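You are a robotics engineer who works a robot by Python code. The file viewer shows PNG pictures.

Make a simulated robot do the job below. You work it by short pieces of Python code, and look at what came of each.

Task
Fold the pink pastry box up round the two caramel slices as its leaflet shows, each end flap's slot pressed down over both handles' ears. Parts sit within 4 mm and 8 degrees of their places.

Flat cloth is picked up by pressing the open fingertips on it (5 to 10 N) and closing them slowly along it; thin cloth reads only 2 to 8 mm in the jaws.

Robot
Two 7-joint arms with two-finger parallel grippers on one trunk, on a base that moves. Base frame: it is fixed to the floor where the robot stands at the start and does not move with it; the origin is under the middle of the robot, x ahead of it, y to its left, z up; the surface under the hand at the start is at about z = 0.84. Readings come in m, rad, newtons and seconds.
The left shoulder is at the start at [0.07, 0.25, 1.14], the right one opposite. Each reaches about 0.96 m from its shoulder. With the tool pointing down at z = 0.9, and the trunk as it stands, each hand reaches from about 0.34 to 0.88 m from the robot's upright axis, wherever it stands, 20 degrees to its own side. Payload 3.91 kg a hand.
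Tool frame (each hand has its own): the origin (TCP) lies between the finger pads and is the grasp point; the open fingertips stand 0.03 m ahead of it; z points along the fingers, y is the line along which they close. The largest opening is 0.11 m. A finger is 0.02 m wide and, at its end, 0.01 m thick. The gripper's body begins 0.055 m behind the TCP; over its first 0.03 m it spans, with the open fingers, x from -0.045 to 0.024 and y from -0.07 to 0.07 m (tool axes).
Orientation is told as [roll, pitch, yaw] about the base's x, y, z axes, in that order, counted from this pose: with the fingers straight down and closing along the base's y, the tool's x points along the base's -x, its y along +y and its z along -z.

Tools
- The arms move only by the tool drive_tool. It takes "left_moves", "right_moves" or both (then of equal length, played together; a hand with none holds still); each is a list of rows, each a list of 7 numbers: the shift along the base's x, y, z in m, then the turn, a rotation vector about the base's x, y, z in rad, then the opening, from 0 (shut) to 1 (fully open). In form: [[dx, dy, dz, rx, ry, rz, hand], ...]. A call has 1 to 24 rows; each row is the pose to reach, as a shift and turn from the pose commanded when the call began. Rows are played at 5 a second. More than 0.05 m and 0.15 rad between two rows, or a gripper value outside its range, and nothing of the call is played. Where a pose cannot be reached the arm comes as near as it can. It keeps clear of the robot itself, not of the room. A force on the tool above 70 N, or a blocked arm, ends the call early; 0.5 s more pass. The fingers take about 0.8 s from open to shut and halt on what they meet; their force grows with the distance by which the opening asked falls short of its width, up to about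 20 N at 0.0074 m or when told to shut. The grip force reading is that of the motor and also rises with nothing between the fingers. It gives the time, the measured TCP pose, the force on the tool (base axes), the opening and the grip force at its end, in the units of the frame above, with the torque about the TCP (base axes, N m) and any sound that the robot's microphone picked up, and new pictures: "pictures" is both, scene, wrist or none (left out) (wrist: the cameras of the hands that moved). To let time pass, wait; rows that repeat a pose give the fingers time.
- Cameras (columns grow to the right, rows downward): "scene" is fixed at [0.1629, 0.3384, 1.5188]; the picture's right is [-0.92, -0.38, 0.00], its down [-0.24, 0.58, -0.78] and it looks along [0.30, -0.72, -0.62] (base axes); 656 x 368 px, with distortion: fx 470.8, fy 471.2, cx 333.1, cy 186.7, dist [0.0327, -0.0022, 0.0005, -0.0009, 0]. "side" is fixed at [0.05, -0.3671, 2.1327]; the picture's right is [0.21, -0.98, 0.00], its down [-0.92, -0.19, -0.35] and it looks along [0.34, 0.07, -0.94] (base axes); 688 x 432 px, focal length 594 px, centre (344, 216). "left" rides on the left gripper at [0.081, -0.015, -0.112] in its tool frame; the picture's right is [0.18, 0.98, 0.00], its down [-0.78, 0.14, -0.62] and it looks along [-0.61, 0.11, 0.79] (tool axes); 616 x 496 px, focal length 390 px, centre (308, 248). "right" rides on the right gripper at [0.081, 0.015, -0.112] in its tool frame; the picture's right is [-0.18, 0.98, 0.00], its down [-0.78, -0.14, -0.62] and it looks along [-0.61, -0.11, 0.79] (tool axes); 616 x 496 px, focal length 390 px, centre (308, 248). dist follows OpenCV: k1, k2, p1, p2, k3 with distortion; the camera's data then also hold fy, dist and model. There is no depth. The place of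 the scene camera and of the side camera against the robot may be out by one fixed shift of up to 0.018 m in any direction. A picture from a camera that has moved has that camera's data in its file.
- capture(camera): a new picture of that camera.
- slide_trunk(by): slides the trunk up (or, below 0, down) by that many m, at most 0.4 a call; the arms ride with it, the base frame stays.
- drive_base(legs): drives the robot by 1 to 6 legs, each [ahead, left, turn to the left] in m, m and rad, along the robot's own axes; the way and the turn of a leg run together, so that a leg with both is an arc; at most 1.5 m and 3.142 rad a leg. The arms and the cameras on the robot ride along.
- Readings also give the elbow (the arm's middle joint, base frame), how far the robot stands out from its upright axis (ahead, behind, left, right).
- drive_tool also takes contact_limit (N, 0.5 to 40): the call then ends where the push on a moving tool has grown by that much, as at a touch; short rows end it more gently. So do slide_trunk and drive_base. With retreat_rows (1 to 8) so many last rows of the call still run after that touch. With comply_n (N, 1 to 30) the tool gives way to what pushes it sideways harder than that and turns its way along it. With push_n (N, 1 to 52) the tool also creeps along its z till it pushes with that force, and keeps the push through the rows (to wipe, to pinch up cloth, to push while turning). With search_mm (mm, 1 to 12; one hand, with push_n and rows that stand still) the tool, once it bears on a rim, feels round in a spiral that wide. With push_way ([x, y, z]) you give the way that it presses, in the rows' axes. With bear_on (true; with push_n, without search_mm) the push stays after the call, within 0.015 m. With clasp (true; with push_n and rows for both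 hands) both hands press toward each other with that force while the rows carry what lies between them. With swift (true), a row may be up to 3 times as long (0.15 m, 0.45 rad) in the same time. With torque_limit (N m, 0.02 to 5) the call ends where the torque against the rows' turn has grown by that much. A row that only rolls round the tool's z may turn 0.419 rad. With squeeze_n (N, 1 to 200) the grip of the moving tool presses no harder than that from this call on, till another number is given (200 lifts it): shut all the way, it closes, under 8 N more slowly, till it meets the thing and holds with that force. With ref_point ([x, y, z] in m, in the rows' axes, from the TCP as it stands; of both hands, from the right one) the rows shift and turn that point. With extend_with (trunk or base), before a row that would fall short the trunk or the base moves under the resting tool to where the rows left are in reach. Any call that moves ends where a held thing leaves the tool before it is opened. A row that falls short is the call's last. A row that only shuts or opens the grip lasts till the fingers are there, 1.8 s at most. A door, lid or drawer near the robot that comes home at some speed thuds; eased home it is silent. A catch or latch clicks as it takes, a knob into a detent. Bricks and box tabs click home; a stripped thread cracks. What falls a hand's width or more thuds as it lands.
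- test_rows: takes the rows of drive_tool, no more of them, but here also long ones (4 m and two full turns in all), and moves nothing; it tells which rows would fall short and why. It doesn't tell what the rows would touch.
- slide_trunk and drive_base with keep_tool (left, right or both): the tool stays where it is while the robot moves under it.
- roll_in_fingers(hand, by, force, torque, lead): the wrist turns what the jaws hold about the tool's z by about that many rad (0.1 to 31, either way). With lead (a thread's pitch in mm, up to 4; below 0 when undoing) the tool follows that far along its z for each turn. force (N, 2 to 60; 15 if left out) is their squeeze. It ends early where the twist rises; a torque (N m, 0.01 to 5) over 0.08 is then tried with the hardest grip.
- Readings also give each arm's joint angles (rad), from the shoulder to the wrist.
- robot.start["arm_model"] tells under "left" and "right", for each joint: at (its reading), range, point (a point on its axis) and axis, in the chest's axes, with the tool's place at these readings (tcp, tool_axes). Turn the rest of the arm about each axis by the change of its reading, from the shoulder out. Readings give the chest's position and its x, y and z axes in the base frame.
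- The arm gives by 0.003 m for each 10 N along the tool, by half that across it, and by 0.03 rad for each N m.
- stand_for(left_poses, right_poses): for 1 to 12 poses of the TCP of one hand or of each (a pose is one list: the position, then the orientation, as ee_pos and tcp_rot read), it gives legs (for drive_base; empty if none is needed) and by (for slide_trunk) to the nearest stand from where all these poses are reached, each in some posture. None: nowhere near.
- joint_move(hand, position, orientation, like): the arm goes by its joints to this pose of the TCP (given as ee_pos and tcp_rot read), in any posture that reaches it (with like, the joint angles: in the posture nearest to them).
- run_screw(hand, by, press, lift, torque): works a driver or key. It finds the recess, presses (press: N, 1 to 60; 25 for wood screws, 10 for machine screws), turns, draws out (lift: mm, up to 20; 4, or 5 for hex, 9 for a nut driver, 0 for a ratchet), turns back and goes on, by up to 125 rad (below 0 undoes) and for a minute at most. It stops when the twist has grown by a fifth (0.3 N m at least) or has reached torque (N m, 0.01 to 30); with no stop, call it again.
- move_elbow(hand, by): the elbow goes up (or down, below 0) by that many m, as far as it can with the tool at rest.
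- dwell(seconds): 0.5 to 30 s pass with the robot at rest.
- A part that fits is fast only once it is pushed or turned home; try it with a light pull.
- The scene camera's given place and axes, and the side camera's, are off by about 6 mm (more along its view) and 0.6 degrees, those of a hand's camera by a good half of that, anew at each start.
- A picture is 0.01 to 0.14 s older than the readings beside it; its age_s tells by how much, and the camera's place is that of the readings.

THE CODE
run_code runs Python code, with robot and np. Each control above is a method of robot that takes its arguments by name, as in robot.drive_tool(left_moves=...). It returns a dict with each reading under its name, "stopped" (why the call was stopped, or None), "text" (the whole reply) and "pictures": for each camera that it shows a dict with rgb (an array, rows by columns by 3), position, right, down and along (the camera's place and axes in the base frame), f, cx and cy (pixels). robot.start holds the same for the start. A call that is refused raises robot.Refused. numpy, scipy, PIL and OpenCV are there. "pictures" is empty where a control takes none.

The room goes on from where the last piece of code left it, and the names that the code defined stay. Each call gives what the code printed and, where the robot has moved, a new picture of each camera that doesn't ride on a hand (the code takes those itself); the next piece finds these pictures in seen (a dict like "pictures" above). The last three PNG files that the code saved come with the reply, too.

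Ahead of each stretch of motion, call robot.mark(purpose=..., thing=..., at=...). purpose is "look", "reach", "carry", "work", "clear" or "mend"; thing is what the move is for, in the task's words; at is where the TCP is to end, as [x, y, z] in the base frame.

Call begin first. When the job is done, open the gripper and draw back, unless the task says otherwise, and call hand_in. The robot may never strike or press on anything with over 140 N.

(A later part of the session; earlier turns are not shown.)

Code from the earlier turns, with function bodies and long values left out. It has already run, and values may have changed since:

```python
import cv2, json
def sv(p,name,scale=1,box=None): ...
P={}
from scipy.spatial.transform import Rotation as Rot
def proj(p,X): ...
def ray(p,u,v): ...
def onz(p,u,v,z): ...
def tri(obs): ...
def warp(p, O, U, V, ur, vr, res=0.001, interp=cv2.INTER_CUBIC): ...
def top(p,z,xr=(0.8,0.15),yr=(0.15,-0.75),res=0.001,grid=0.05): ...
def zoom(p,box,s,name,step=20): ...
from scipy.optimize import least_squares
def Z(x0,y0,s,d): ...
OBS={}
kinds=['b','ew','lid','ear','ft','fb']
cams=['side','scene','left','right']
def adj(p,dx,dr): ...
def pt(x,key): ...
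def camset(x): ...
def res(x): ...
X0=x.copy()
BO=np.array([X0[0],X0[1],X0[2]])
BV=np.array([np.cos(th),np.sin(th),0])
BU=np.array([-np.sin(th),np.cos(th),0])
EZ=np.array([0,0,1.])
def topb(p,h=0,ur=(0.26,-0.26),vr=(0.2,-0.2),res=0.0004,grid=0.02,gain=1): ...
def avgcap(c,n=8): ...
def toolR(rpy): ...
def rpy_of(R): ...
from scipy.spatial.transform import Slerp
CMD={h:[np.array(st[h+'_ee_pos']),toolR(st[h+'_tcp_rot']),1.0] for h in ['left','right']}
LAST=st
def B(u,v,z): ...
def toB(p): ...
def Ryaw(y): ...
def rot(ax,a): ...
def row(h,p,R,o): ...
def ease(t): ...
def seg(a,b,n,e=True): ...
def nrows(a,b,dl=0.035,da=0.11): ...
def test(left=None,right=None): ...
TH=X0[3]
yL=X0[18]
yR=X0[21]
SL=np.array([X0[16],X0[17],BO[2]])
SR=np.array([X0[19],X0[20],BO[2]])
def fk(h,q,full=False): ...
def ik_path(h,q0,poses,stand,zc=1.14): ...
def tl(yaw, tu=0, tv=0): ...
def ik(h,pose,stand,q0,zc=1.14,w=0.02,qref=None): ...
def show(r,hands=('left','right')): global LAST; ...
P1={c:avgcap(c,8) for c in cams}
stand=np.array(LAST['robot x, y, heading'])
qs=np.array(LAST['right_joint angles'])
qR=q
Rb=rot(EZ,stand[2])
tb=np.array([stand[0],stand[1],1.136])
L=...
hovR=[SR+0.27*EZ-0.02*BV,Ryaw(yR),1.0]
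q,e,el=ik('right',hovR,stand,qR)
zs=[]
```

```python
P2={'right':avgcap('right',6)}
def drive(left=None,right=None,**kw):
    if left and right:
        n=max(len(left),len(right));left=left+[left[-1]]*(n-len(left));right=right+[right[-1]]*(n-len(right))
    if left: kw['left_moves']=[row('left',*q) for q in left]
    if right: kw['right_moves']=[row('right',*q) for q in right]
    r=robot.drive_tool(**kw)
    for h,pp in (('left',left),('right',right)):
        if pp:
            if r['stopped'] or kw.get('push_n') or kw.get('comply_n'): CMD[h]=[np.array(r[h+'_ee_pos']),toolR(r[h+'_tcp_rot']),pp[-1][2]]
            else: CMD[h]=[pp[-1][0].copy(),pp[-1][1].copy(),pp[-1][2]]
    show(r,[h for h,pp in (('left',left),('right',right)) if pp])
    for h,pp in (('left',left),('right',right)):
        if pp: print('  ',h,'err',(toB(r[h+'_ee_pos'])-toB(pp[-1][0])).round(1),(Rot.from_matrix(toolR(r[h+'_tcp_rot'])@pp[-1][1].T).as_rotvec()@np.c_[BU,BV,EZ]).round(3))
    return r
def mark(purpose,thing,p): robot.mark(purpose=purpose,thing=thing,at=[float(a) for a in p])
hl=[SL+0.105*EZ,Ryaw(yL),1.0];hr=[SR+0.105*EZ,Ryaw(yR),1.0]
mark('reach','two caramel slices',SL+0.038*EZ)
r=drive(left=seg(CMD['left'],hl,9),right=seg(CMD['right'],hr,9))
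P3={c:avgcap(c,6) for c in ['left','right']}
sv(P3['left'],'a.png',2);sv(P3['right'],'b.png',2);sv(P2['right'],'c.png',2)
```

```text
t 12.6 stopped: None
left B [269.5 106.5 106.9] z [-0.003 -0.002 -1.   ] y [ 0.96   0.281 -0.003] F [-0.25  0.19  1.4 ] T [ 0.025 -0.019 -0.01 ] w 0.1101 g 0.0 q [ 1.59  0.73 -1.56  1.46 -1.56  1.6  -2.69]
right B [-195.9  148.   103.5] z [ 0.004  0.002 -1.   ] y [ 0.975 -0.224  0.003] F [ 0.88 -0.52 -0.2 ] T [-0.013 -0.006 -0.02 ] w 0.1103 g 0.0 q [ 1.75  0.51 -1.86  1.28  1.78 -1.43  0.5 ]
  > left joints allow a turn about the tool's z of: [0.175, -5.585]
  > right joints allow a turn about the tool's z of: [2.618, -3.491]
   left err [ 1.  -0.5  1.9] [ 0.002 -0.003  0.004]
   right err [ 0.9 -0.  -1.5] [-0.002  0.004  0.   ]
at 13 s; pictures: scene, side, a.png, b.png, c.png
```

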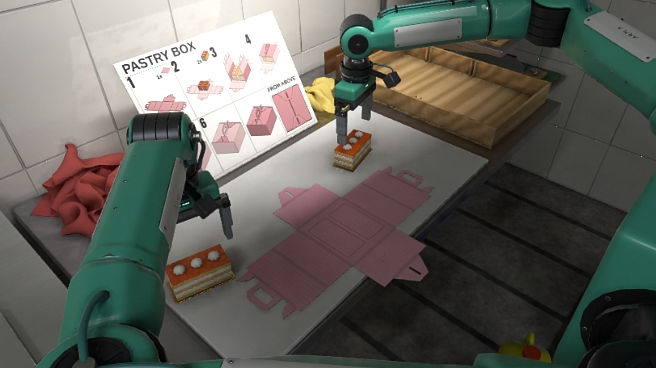

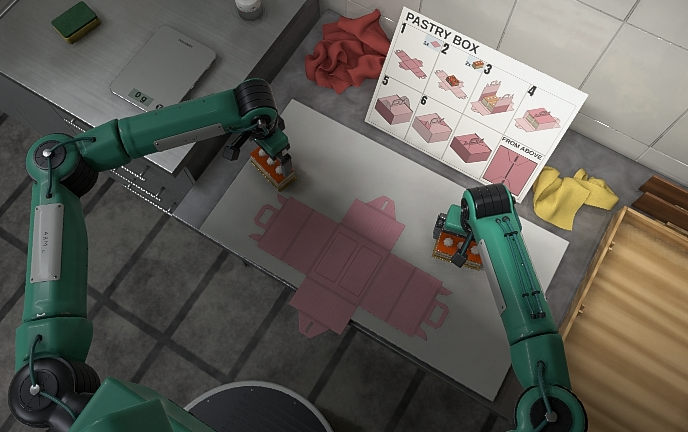

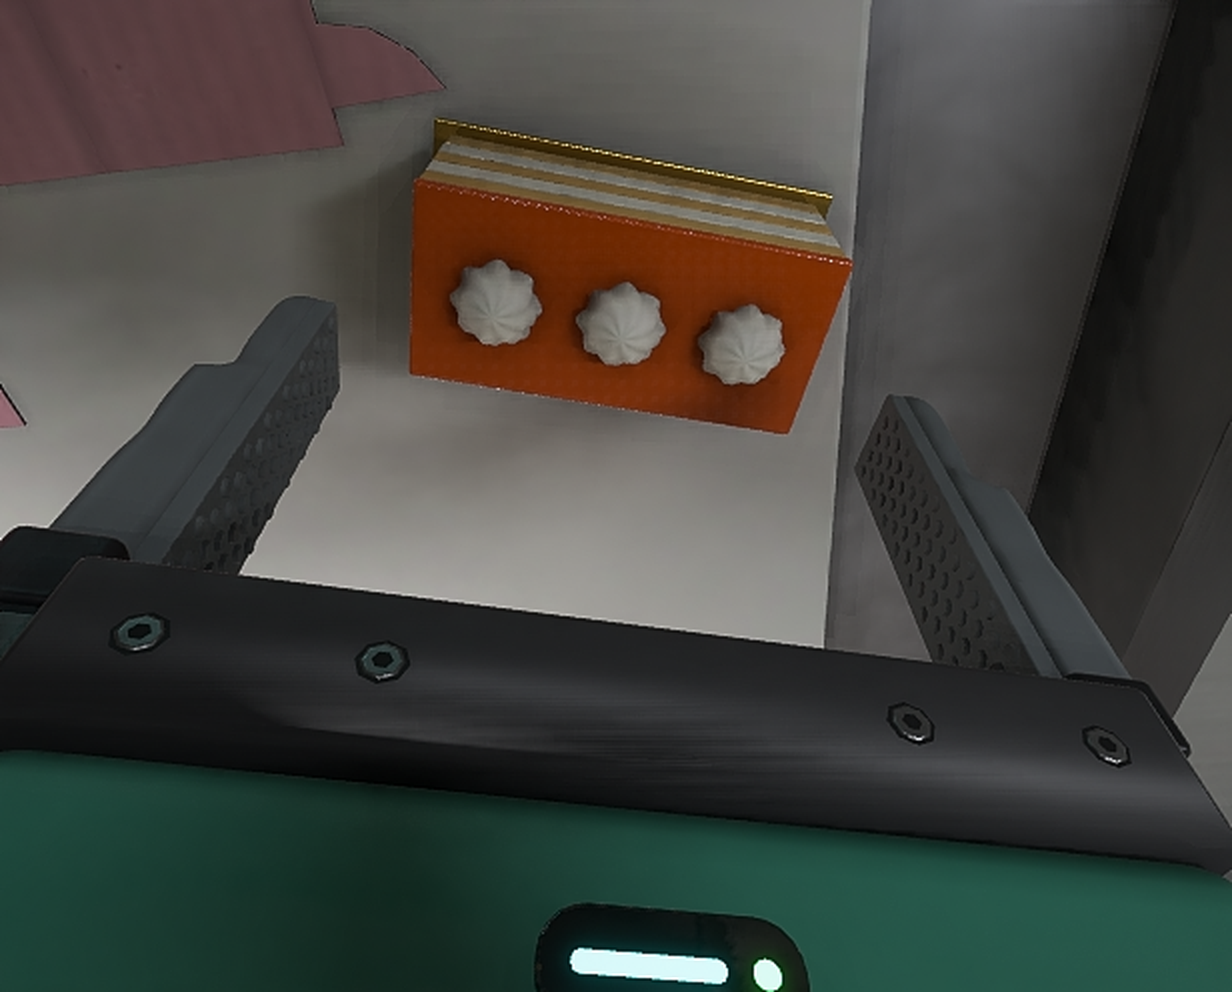

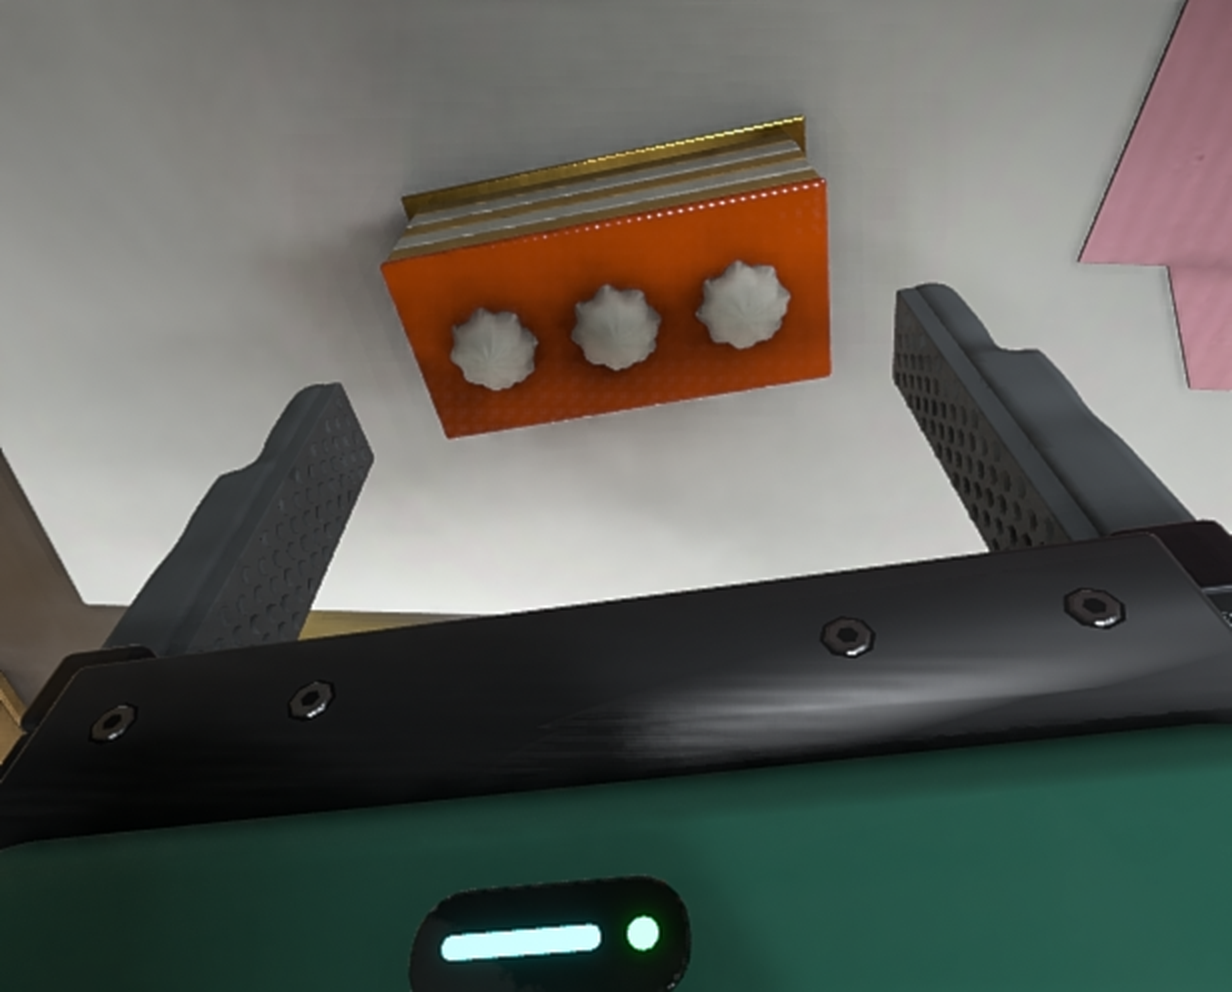

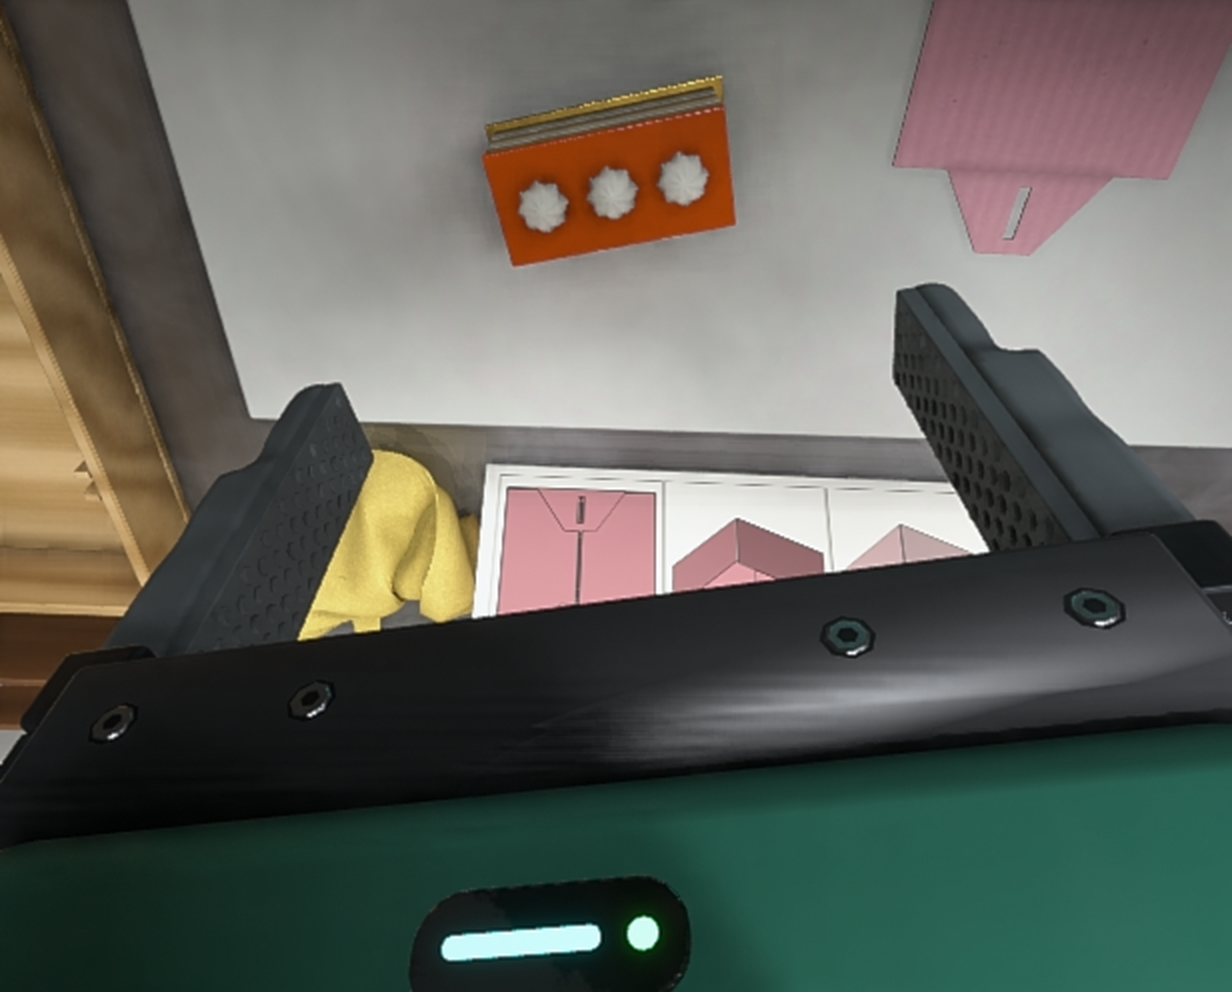

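```python
MOUNT={'left':(np.array([0.081,-0.015,-0.112]),np.array([[0.1772,0.9842,0.0],[-0.7756,0.1397,-0.6154],[-0.6058,0.1091,0.7881]])),
       'right':(np.array([0.081,0.015,-0.112]),np.array([[-0.1772,0.9842,0.0],[-0.7756,-0.1397,-0.6154],[-0.6058,-0.1091,0.7881]]))}
for h in MOUNT:
    U,_,Vt=np.linalg.svd(MOUNT[h][1]);MOUNT[h]=(MOUNT[h][0],U@Vt)
def toolpose(h,p):
    Rc=np.array([p['right'],p['down'],p['along']]);R=Rc.T@MOUNT[h][1]
    U,_,Vt=np.linalg.svd(R);R=U@Vt
    return p['position']-R@MOUNT[h][0],R
for h in ['left','right']:
    a,R=toolpose(h,P3[h]);print(h,toB(a),toB(LAST[h+'_ee_pos']),Rot.from_matrix(R@toolR(LAST[h+'_tcp_rot']).T).as_rotvec())
def hadj(h,p,m,n=np.zeros(6)):
    a,R=toolpose(h,p);return adj(p,R@m[:3]+n[:3],R@m[3:]+n[3:])
VIEWS=[('side',P['side'],OBS['side']),('scene',P['scene'],OBS['scene']),('left',P['left'],OBS['left']),('right',P['right'],OBS['right']),
 ('left',P3['left'],Z(0,0,2,{('L',-1,-1):(415,180),('L',1,-1):(853,262),('L',1,1):(789,434),('L',-1,1):(411,373),('lid',1,1):(343,145),('ear',1,1):(445,88),('ew',1,1):(25,426)})),
 ('right',P3['right'],Z(0,0,2,{('R',-1,-1):(381,264),('R',1,-1):(826,179),('R',1,1):(831,375),('R',-1,1):(448,438),('ew',-1,1):(1079,261),('fb',-1,1):(1168,266),('ft',-1,1):(1190,388)})),
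 ('right',P2['right'],Z(0,0,2,{('R',-1,-1):(482,156),('R',1,-1):(724,107),('R',1,1):(736,224),('R',-1,1):(513,266),('ew',-1,1):(893,165),('ew',1,1):(1170,179),('fb',-1,1):(947,170),('fb',1,1):(1113,177),('ft',-1,1):(975,251),('ft',1,1):(1031,255)})),
 ('right',P1['right'],Z(0,0,1.5,{('lid',-1,-1):(833,90),('lid',-1,1):(802,266),('ear',-1,-1):(786,113)}))]
FT={'left':Z(0,0,2,{(1,-1):(335,304),(-1,-1):(339,385),(1,1):(890,396),(-1,1):(855,467)}),'right':Z(0,0,2,{(1,-1):(340,384),(-1,-1):(374,457),(1,1):(897,291),(-1,1):(894,381)})}
def viewcam(x,i):
    c,p,_=VIEWS[i];j=cams.index(c);m=x[25+6*j:31+6*j]
    if j<2: return adj(p,m[:3],m[3:])
    return hadj(c,p,m,x[52+6*i:58+6*i])
def res2(x):
    r=[]
    for i,(c,p,o) in enumerate(VIEWS):
        q=viewcam(x,i)
        for k,uv in o.items(): r+=list((proj(q,pt(x,k))-uv)/0.6)
        n=x[52+6*i:58+6*i];r+=list(n[:3]/0.0007)+list(n[3:]/0.002)
    for j,c in enumerate(cams):
        d=x[25+6*j:31+6*j];r+=list(d[:3]/(0.012 if j<2 else 0.002))+list(d[3:]/(0.007 if j<2 else 0.004))
        if j>=2:
            a,R=toolpose(c,P3[c]);q=hadj(c,P3[c],d)
            for (sx,sy),uv in FT[c].items(): r+=list((proj(q,a+R@np.array([sx*x[49],sy*x[50],x[51]]))-uv)/1.0)
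    r+=[(x[49]-0.01)/0.002,(x[50]-0.055)/0.001,(x[51]-0.03)/0.001]
    return np.array(r)
x0=np.r_[X0[:37],np.zeros(12),0.009,0.055,0.03,np.zeros(6*len(VIEWS))]
s=least_squares(res2,x0);x=s.x;sd=np.sqrt(np.diag(np.linalg.inv(s.jac.T@s.jac)))
print('cost',np.sqrt(np.mean(s.fun**2)))
print('pose',x[:4],sd[:4],'old',X0[:4]);print(dict(zip(kinds,x[4:16].reshape(-1,2))));print('L',x[16:19],'R',x[19:22],'dims',x[22:25]);print(x[25:49].reshape(4,6));print(x[49:52]);print(x[52:].reshape(-1,6))
X1=x.copy()
```

```text
left [270.611  106.7007 107.4831] [269.4862 106.4561 106.887 ] [0.0001 0.001  0.0015]
right [-196.8605  149.9674  104.3924] [-195.8814  148.0378  103.487 ] [-0.0008  0.0027 -0.001 ]
cost 0.5257764259026908
pose [ 0.4001 -0.2875  0.8531 -0.328 ] [0.0009 0.0006 0.0015 0.0017] old [ 0.3986 -0.2876  0.8542 -0.3321]
{'b': array([0.0664, 0.0718]), 'ew': array([0.0662, 0.1447]), 'lid': array([0.1997, 0.0706]), 'ear': array([0.2299, 0.0602]), 'ft': array([0.0141, 0.1839]), 'fb': array([0.0399, 0.1454])}
L [ 0.5887 -0.0667 -0.6156] R [ 0.477  -0.5224 -0.0992] dims [0.0499 0.024  0.0435]
[[-0.0046  0.0047  0.0009  0.0059  0.0028  0.0027]
 [-0.0047  0.0074 -0.0074  0.0086  0.0006  0.0077]
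 [-0.0004  0.0007  0.001   0.0011  0.0003 -0.004 ]
 [-0.0021 -0.0007  0.0005 -0.0007 -0.0009  0.0006]]
[0.0094 0.0561 0.0296]
[[-0.     -0.     -0.     -0.      0.      0.    ]
 [-0.     -0.      0.     -0.     -0.      0.    ]
 [-0.0001  0.0004  0.0007 -0.0001 -0.0003  0.0011]
 [-0.     -0.0001  0.0007  0.0002 -0.0005  0.0007]
 [ 0.0001 -0.001  -0.0007 -0.0005  0.0002 -0.0007]
 [-0.0005  0.0003 -0.001   0.0001  0.002   0.0002]
 [ 0.0002  0.0001  0.0002  0.0002 -0.001   0.0002]
 [ 0.0003  0.0001  0.0002  0.0008 -0.0009 -0.0014]]
at 13 s; pictures: none, as the robot has not moved
```

```python
def setframe(x,y,z,t):
    global BO,BU,BV,TH
    TH=t;BO=np.array([x,y,z]);BV=np.array([np.cos(t),np.sin(t),0]);BU=np.array([-np.sin(t),np.cos(t),0])
setframe(*X1[:4])
SL=np.array([X1[16],X1[17],BO[2]]);SR=np.array([X1[19],X1[20],BO[2]]);yL=X1[18];yR=X1[21]
CM={c:X1[25+6*j:31+6*j] for j,c in enumerate(cams)}
def cal(c,p): return adj(p,CM[c][:3],CM[c][3:]) if c in('side','scene') else hadj(c,p,CM[c])
def cap(c,n=4): return cal(c,avgcap(c,n))
# the left hand reads about 1 mm left of and 2 mm above its command; fold that into the tracked command
CMD['left'][0]=CMD['left'][0]+0.0012*BU+0.002*EZ
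CMD['right'][0]=CMD['right'][0]+0.0004*BU+0.0007*BV-0.0008*EZ
gl=[SL+0.040*EZ,Ryaw(yL),1.0];gr=[SR+0.040*EZ,Ryaw(yR),1.0]
a=[SL+0.088*EZ,Ryaw(yL),1.0];b=[SR+0.088*EZ,Ryaw(yR),1.0]
r=drive(left=[a]+seg(a,gl,4),right=[b]+seg(b,gr,4),contact_limit=6)
if not r['stopped']:
    r=drive(left=[[gl[0],gl[1],0.0]],right=[[gr[0],gr[1],0.0]],squeeze_n=5)
P4={c:cap(c) for c in ['left','right']}
sv(P4['left'],'a.png',1.5);sv(P4['right'],'b.png',1.5)
```

```text
t 15.8 stopped: None
left B [269.8 106.7  39.8] z [-0.003 -0.002 -1.   ] y [ 0.959  0.285 -0.003] F [ 0.34 -0.54  0.  ] T [-0.009  0.003  0.01 ] w 0.1101 g 0.1 q [ 1.52  0.72 -1.61  1.45 -1.6   1.48 -2.7 ]
right B [-197.2  148.2   41.6] z [ 0.001 -0.002 -1.   ] y [ 0.974 -0.228  0.002] F [0.66 0.09 0.3 ] T [ 0.022  0.003 -0.01 ] w 0.1103 g 0.0 q [ 1.67  0.5  -1.89  1.26  1.74 -1.34  0.49]
  > left joints allow a turn about the tool's z of: [0.175, -5.585]
  > right joints allow a turn about the tool's z of: [2.618, -3.491]
   left err [ 0.  -0.7 -0.2] [ 0.002 -0.003 -0.001]
   right err [ 0.4 -0.4  1.6] [0.002 0.001 0.001]
t 16.7 stopped: None
left B [269.9 106.5  39.6] z [ 0.002 -0.    -1.   ] y [0.958 0.288 0.002] F [-0.48 -0.16  0.6 ] T [-0.05   0.038 -0.03 ] w 0.1001 g 3.7 q [ 1.52  0.72 -1.61  1.45 -1.61  1.48 -2.7 ]
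right B [-197.1  148.2   41.1] z [ 0.001 -0.004 -1.   ] y [ 0.974 -0.228  0.002] F [ 0.06 -0.13  0.5 ] T [-0.003  0.022  0.01 ] w 0.0998 g 3.9 q [ 1.67  0.5  -1.89  1.25  1.74 -1.34  0.49]
  > left_mean force: [0.04, -0.14, 0.22]
  > right_mean force: [0.09, 0.06, 0.14]
  > left joints allow a turn about the tool's z of: [0.175, -5.585]
  > right joints allow a turn about the tool's z of: [2.618, -3.491]
   left err [ 0.1 -1.  -0.4] [ 0.     0.002 -0.004]
   right err [ 0.5 -0.3  1.1] [0.004 0.001 0.001]
at 17 s; pictures: scene, side, a.png, b.png
```

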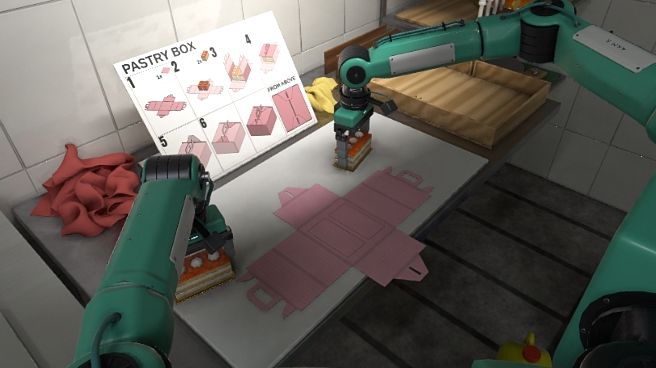

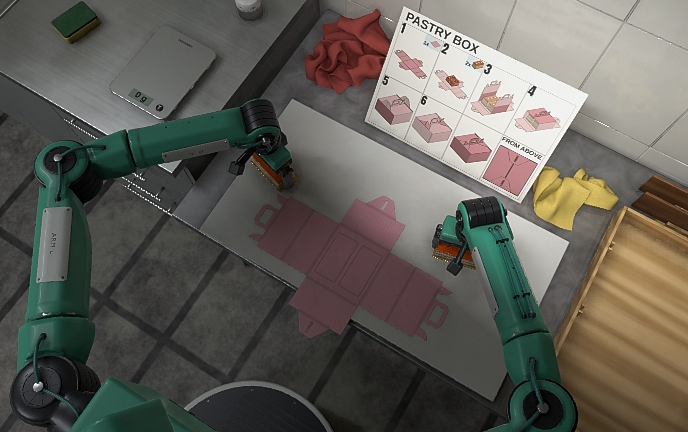

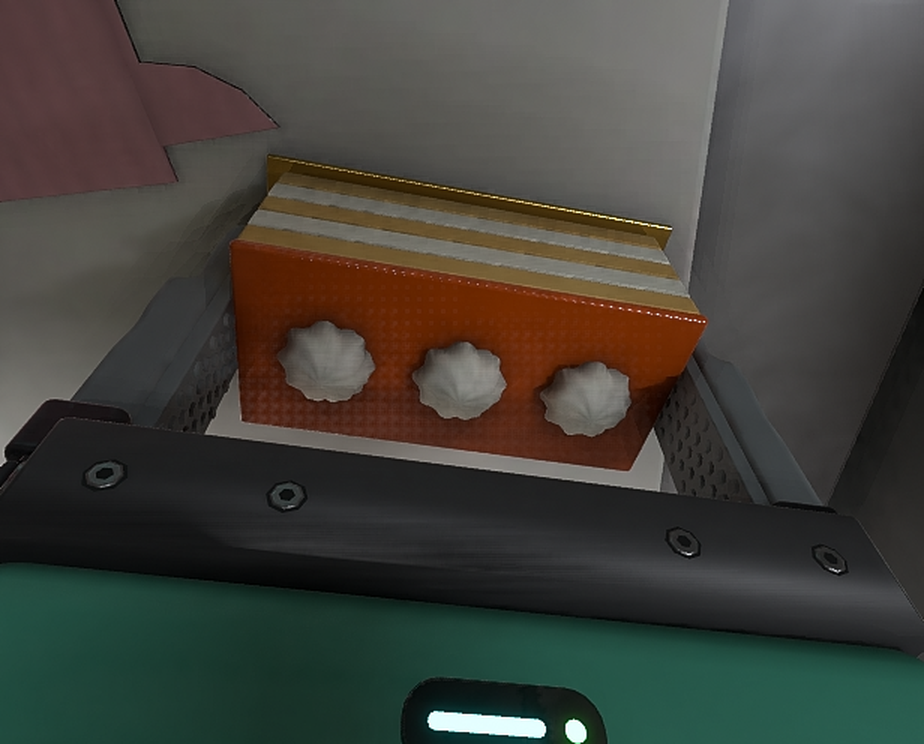

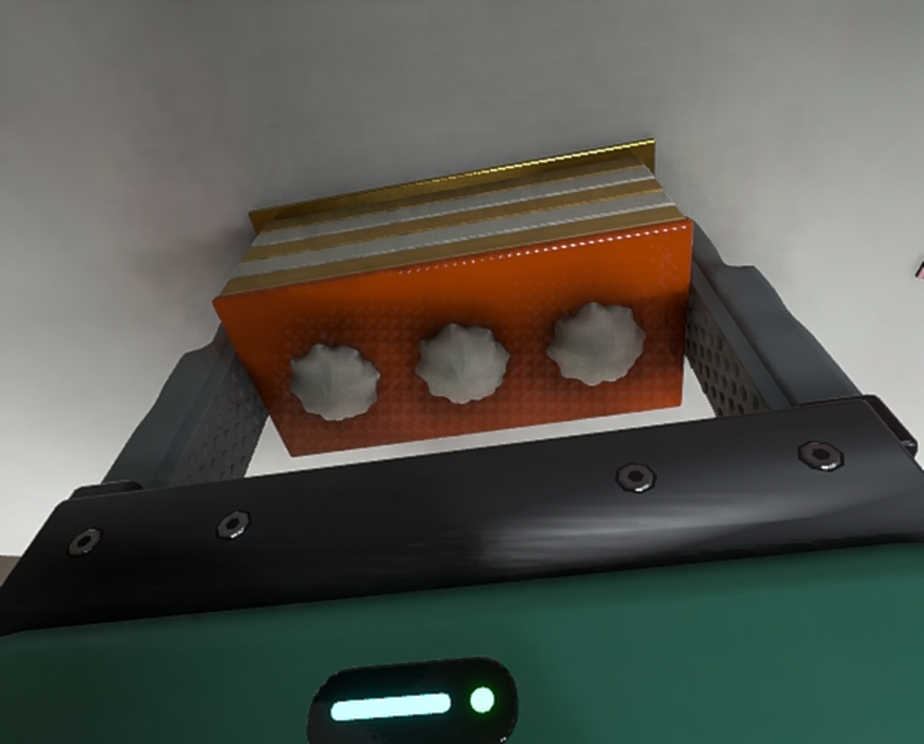

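```python
from scipy.interpolate import PchipInterpolator
def thru(pts,n,ts=None):
    # smooth path through poses; ts = fractions of time at which they are passed
    R0_=pts[0][1];rv=[np.zeros(3)]
    ts=np.linspace(0,1,len(pts)) if ts is None else np.array(ts,float)
    pp=PchipInterpolator(ts,np.array([p[0] for p in pts]));sl=Slerp(ts,Rot.from_matrix([p[1] for p in pts]))
    out=[]
    for t in np.linspace(0,1,n+1)[1:]:
        out.append([pp(t),sl(t).as_matrix(),float(np.interp(t,ts,[p[2] for p in pts]))])
    return out
def chk(h,rows):
    a=CMD[h];m=[0,0]
    for b in rows:
        m=[max(m[0],np.linalg.norm(b[0]-a[0])),max(m[1],Rot.from_matrix(b[1]@a[1].T).magnitude())];a=b
    return np.round(m,3)
ya=np.degrees(yL-TH);yb=np.degrees(yR-TH)
L=thru([CMD['left'],[SL+0.066*EZ,tl(ya+2),0],[B(150,45,78),tl((ya+90)/2),0],[B(38,2,62),tl(88),0],[B(31,0,50),tl(90),0]],20,[0,0.13,0.5,0.88,1])
Rr=thru([CMD['right'],[SR+0.066*EZ,tl(yb+2),0],[B(-200,70,75),tl((yb+90)/2),0],[B(-200,4,72),tl(88),0],[B(-200,0,72),tl(90),0]],20,[0,0.13,0.5,0.88,1])
print(chk('left',L),chk('right',Rr),test(L,Rr))
mark('carry','two caramel slices',B(31,0,41))
r=drive(left=L,right=Rr)
P5={c:cap(c) for c in ['left','right']}
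sv(P5['left'],'a.png',2);sv(P5['right'],'b.png',1.5)
```

```text
[0.024 0.121] [0.014 0.086] every row is in reach
t 21.8 stopped: None
left B [31.2 -1.2 49.6] z [-0.001 -0.001 -1.   ] y [ 0.003 -1.     0.001] F [ 0.38 -0.45 -1.2 ] T [ 0.006 -0.013  0.   ] w 0.1001 g 3.6 q [ 1.51  0.39 -1.61  1.69 -1.64  1.52 -0.26]
right B [-202.5   -1.8   72.7] z [ 0.003 -0.004 -1.   ] y [ 0.001 -1.     0.004] F [ 0.4  -0.98 -0.7 ] T [ 0.032 -0.     0.   ] w 0.0998 g 3.4 q [ 1.75  0.76 -1.86  1.85  1.65 -1.38 -0.51]
  > left joints allow a turn about the tool's z of: [2.618, -3.316]
  > right joints allow a turn about the tool's z of: [3.491, -2.443]
   left err [ 0.2 -1.2 -0.4] [ 0.001 -0.001 -0.003]
   right err [-2.5 -1.8  0.7] [ 0.004  0.003 -0.001]
at 22 s; pictures: scene, side, a.png, b.png
```

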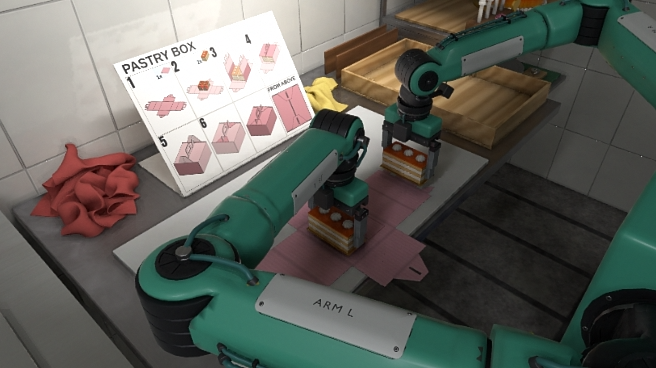

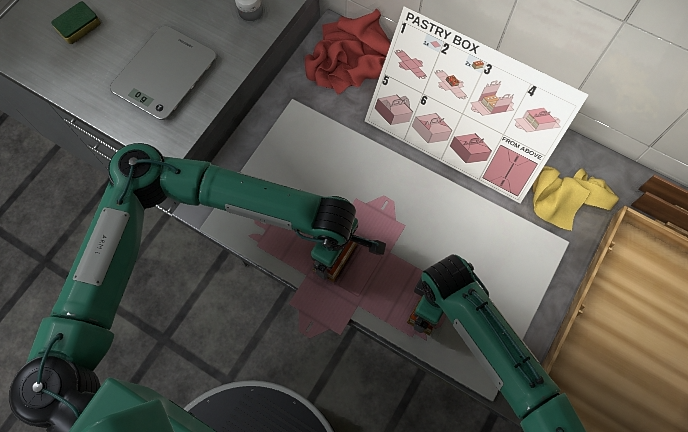

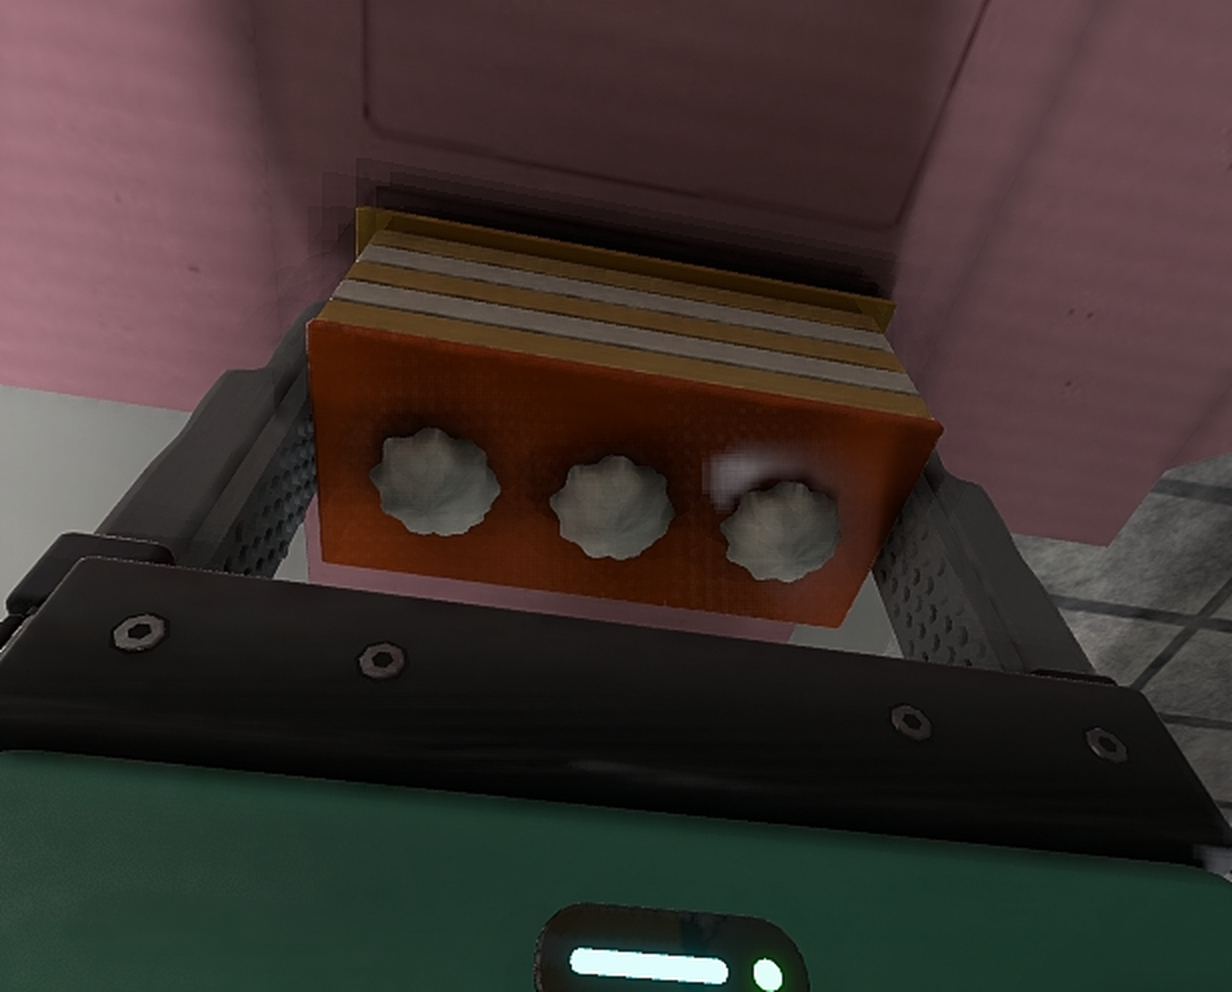

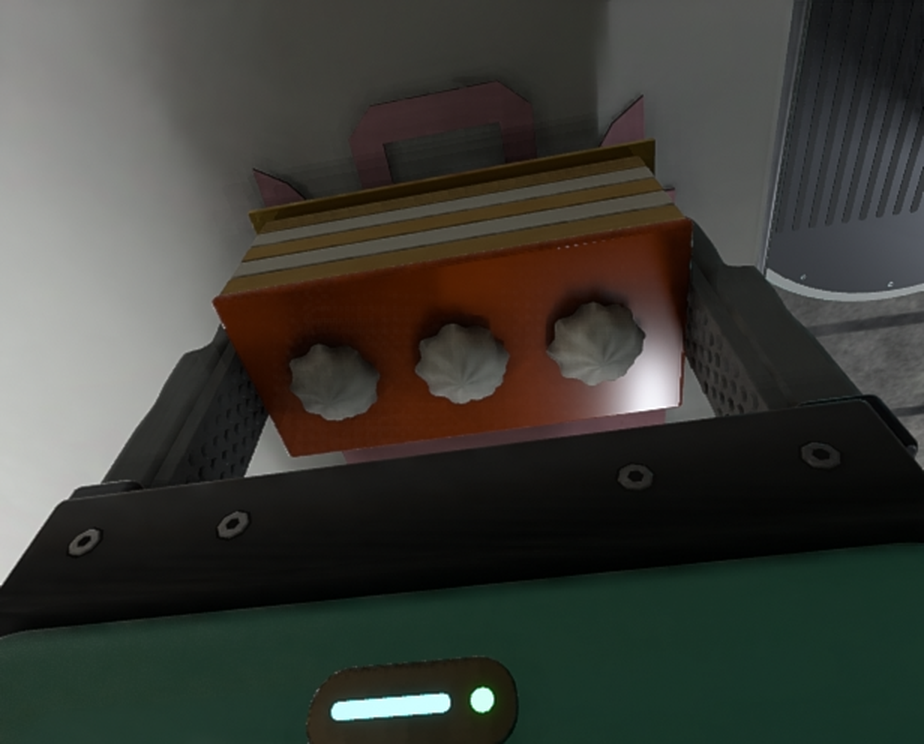

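```python
p=P5['left']
a=topb(p,0,ur=(0.11,-0.07),vr=(0.1,-0.1),res=0.00025,grid=0.01,gain=2.2)
def ov(im,poly,ur,vr,res,col=(0,255,0),closed=True):
    q=np.array([[(ur[0]-u/1000)/res,(vr[0]-v/1000)/res] for u,v in poly]);cv2.polylines(im,[(q*16).round().astype(np.int32)],closed,col,1,cv2.LINE_AA,4)
sv(a,'a.png')
for k,(X,Y) in {'far in':(305,321),'near in':(944,427),'near out':(840,628),'far out':(323,560)}.items():
    print(k,toB(onz(p,X/2-.5,Y/2-.5,BO[2]+0.0535)))
for k,(X,Y) in {'board far':(357,208),'board near':(893,301)}.items():
    print(k,toB(onz(p,X/2-.5,Y/2-.5,BO[2]+0.0105)))
sv(topb(P5['right'],0,ur=(-0.18,-0.28),vr=(0.1,-0.1),res=0.00025,grid=0.01,gain=2.2),'b.png')
```

```text
far in [ 9.0985 49.3151 53.5   ]
near in [  9.4811 -51.9311  53.5   ]
near out [ 58.0349 -52.1835  53.5   ]
far out [57.7109 48.9245 53.5   ]
board far [ 6.8695 52.7217 10.5   ]
board near [  6.1799 -54.5373  10.5   ]
at 22 s; pictures: a.png, b.png
```

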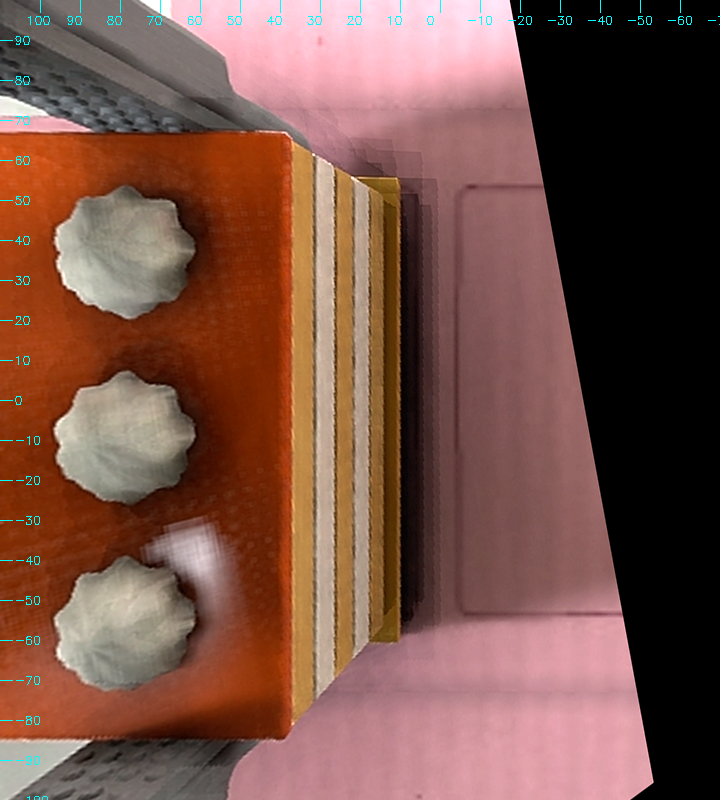

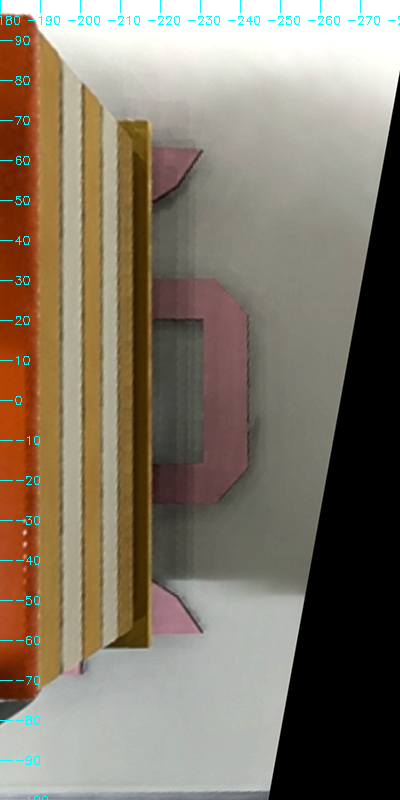

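```python
pl=[B(29.7,1.4,40.5),tl(90),0]
mark('carry','left caramel slice',pl[0])
r=drive(left=[[B(30.0,1.1,45),tl(90),0],[B(29.7,1.4,42),tl(90),0],pl,pl])
assert not r['stopped']
r=drive(left=[[pl[0],pl[1],1.0]])
def cornerpose(u,v,z,R,sx,o):
    # TCP pose that puts the pad corner (tool x = sx*9.4 mm, tip) at the box-frame point
    return [B(u,v,z)-R@np.array([sx*0.0094,0,0.0297]),R,o]
hovL=cornerpose(222,0,14,tl(90,30),-1,0.62)
L=thru([CMD['left'],[B(31,1,80),tl(90),1],[B(55,1,103),tl(90,2),1],[B(130,0,100),tl(90,14),0.9],[hovL[0]+0.015*EZ-0.012*BU,tl(90,28),0.64],hovL],20,[0,0.15,0.3,0.55,0.87,1])
Rr=thru([CMD['right'],[B(-200,0,72),tl(90),0],[B(-130,0,70),tl(90),0],[B(-42,1,60),tl(90),0],[B(-32,1.5,50),tl(90),0]],20,[0,0.3,0.55,0.87,1])
print(chk('left',L),chk('right',Rr),test(L,Rr))
mark('carry','right caramel slice',B(-31,0,41))
r=drive(left=L,right=Rr)
P6={c:cap(c) for c in ['left','right']}
sv(P6['left'],'a.png',2);sv(P6['right'],'b.png',2)
```

```text
t 22.8 stopped: None
left B [30.4  0.5 39.4] z [ 0.    -0.003 -1.   ] y [ 0.002 -1.     0.003] F [1.27 0.62 3.6 ] T [0.006 0.019 0.   ] w 0.1001 g 3.6 q [ 1.5   0.38 -1.61  1.67 -1.65  1.51 -0.27]
  > left joints allow a turn about the tool's z of: [2.618, -3.316]
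   left err [ 0.7 -0.9 -1.1] [ 0.003  0.    -0.002]
t 23.8 stopped: None
left B [30.   0.6 39.4] z [ 0.002 -0.003 -1.   ] y [ 0.002 -1.     0.003] F [-0.32 -0.31 -0.2 ] T [ 0.009 -0.003  0.01 ] w 0.11 g 0.1 q [ 1.5   0.38 -1.61  1.67 -1.65  1.51 -0.27]
  > left_mean force: [-0.07, 0.15, -0.03]
  > right_mean force: [0.23, 0.12, -1.17]
  > left joints allow a turn about the tool's z of: [2.618, -3.316]
   left err [ 0.3 -0.8 -1.1] [ 0.003  0.002 -0.002]
[0.017 0.042] [0.018 0.   ] every row is in reach
t 29.0 stopped: None
left B [226.1  -0.4  43.7] z [-0.496  0.001 -0.868] y [-0.004 -1.     0.001] F [0.61 0.85 0.1 ] T [-0.009  0.035 -0.02 ] w 0.0683 g 0.1 q [ 1.29  1.   -1.39  1.83 -1.36  1.18 -0.83]
right B [-33.7   0.5  50.2] z [ 0.003 -0.004 -1.   ] y [ 0.001 -1.     0.004] F [ 0.45  0.69 -0.9 ] T [ 0.019 -0.038 -0.02 ] w 0.0998 g 3.6 q [ 1.69  0.37 -1.82  1.69  1.66 -1.35 -0.28]
  > left joints allow a turn about the tool's z of: [2.094, -3.84]
  > right joints allow a turn about the tool's z of: [3.316, -2.618]
   left err [-2.6 -0.4 -0.7] [0.001 0.005 0.004]
   right err [-1.7 -1.   0.2] [ 0.004  0.003 -0.001]
at 29 s; pictures: scene, side, a.png, b.png
```

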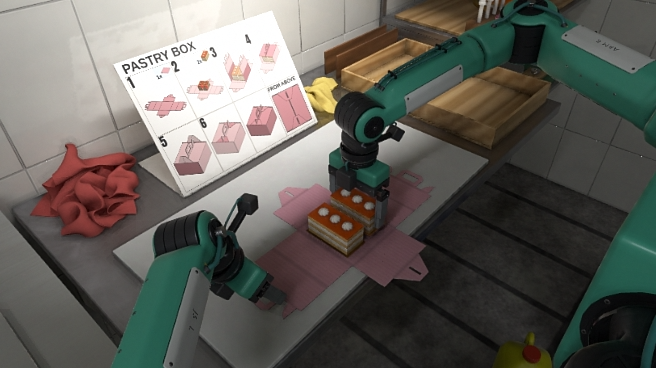

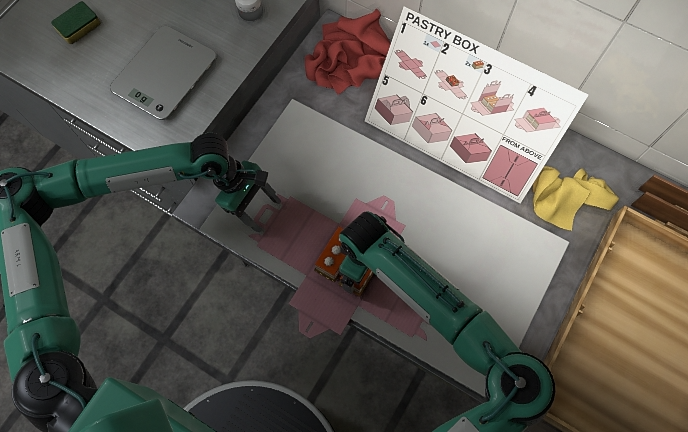

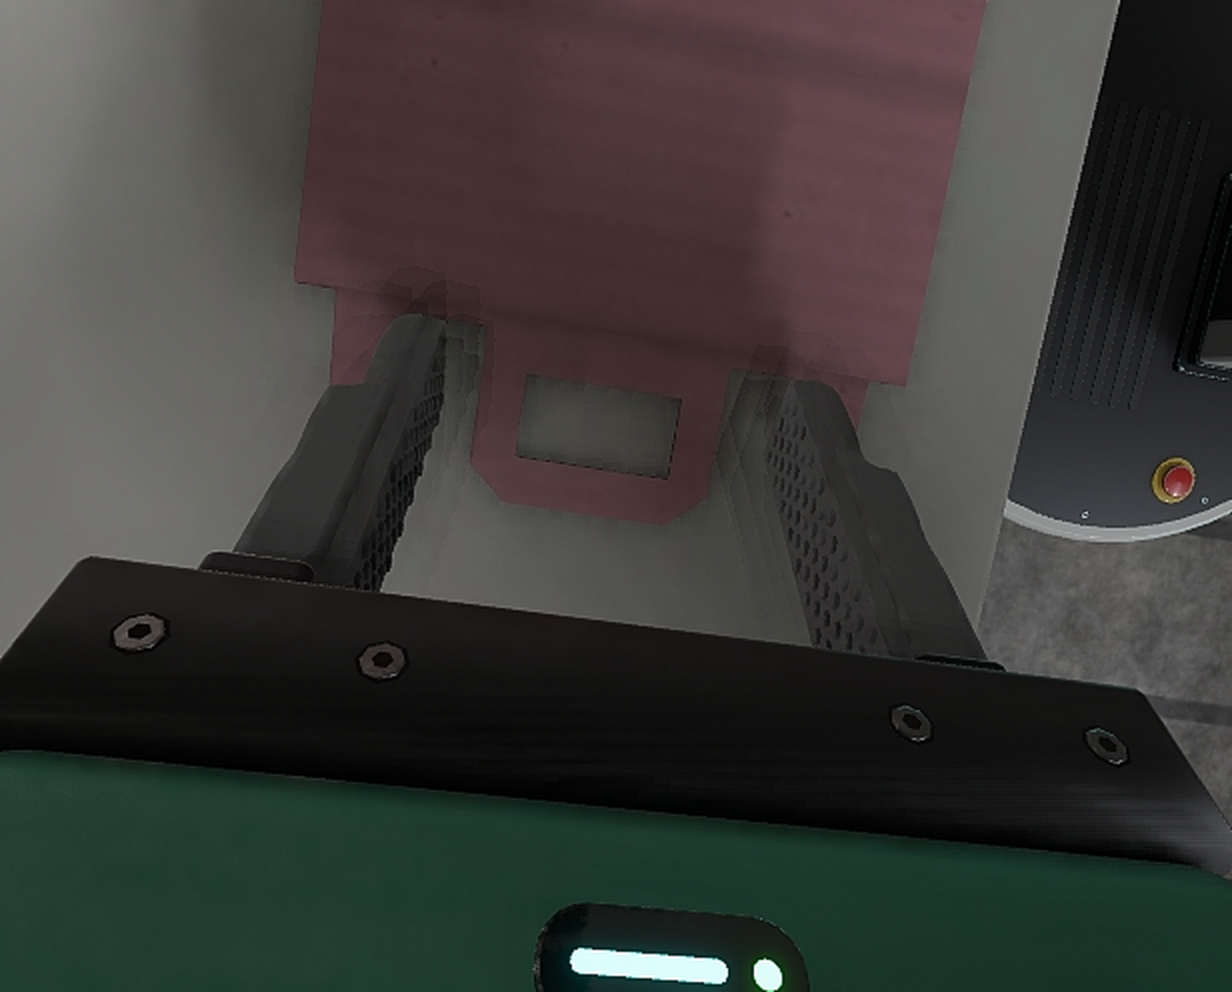

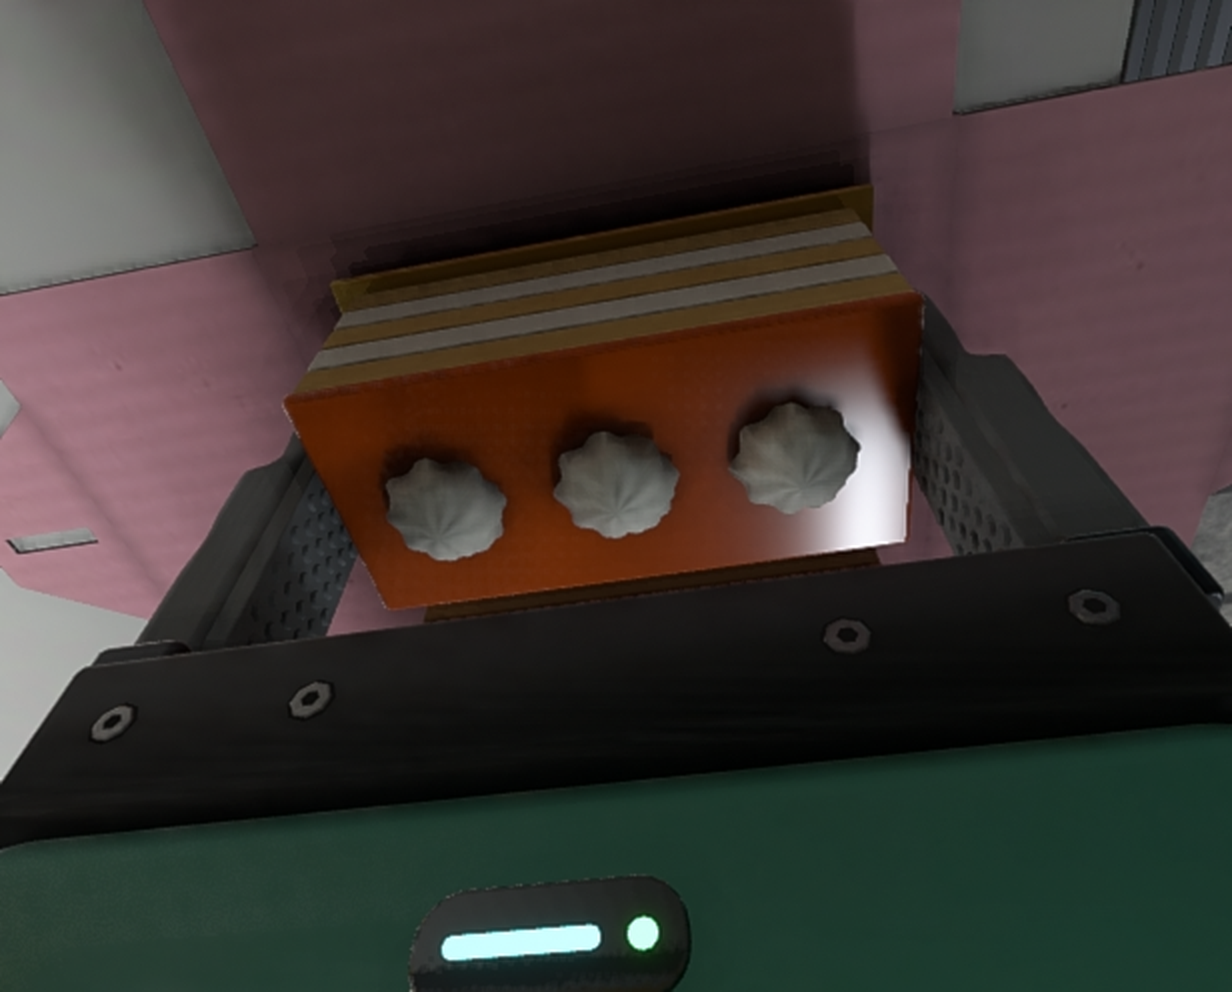

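```python
p=P6['right']
def px(p,d,z,s=2):
    out={}
    for k,(X,Y) in d.items():
        out[k]=toB(onz(p,X/s-.5,Y/s-.5,BO[2]+z/1000));print(k,out[k].round(1))
    return out
px(p,{'base far':(256,245),'base near':(955,114),'slot a':(8,541),'slot b':(97,539)},0)
px(p,{'far out':(284,399),'near out':(924,291),'near in':(906,541),'far in':(388,609)},54)
px(p,{'board far':(331,281),'board near':(873,185)},11)
p=P6['left']
px(p,{'lid far':(295,281),'lid near':(906,385),'h far root':(483,324),'h near root':(730,368),'ch far':(472,463),'ch near':(709,499),'top far':(504,501),'top near':(666,524)},0)
a,R=toolpose('left',avgcap('left',1));print(toB(a))
for sy,(X,Y) in ((-1,(447,318)),(1,(784,380))):
    c=a+R@np.array([0.0094,sy*0.0352,0.0297]);print(toB(c),(proj(p,c)+.5)*2,(X,Y))
zoom(P6['right'],(0,90,160,310),6,'a.png')
```

```text
base far [-66.3  72.7   0. ]
base near [-66.  -70.4   0. ]
slot a [ -1.3 178.1   0. ]
slot b [  2.5 153.5   0. ]
far out [-57.1  51.6  54. ]
near out [-57.3 -48.7  54. ]
near in [ -7.8 -48.4  54. ]
far in [-8.  52.4 54. ]
board far [-59.7  55.4  11. ]
board near [-59.2 -52.4  11. ]
lid far [198.4  70.2   0. ]
lid near [198.  -71.7   0. ]
h far root [200.7  28.9   0. ]
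h near root [201.1 -28.7   0. ]
ch far [232.2  27.1   0. ]
ch near [232.2 -29.3   0. ]
top far [239.9  18.6   0. ]
top near [239.7 -20.1   0. ]
[225.2846  -1.1075  45.0052]
[202.53    34.1034  23.7469] [445.7562 320.5594] (447, 318)
[202.2462 -36.2955  24.0164] [792.653  378.5598] (784, 380)
at 29 s; pictures: a.png
```

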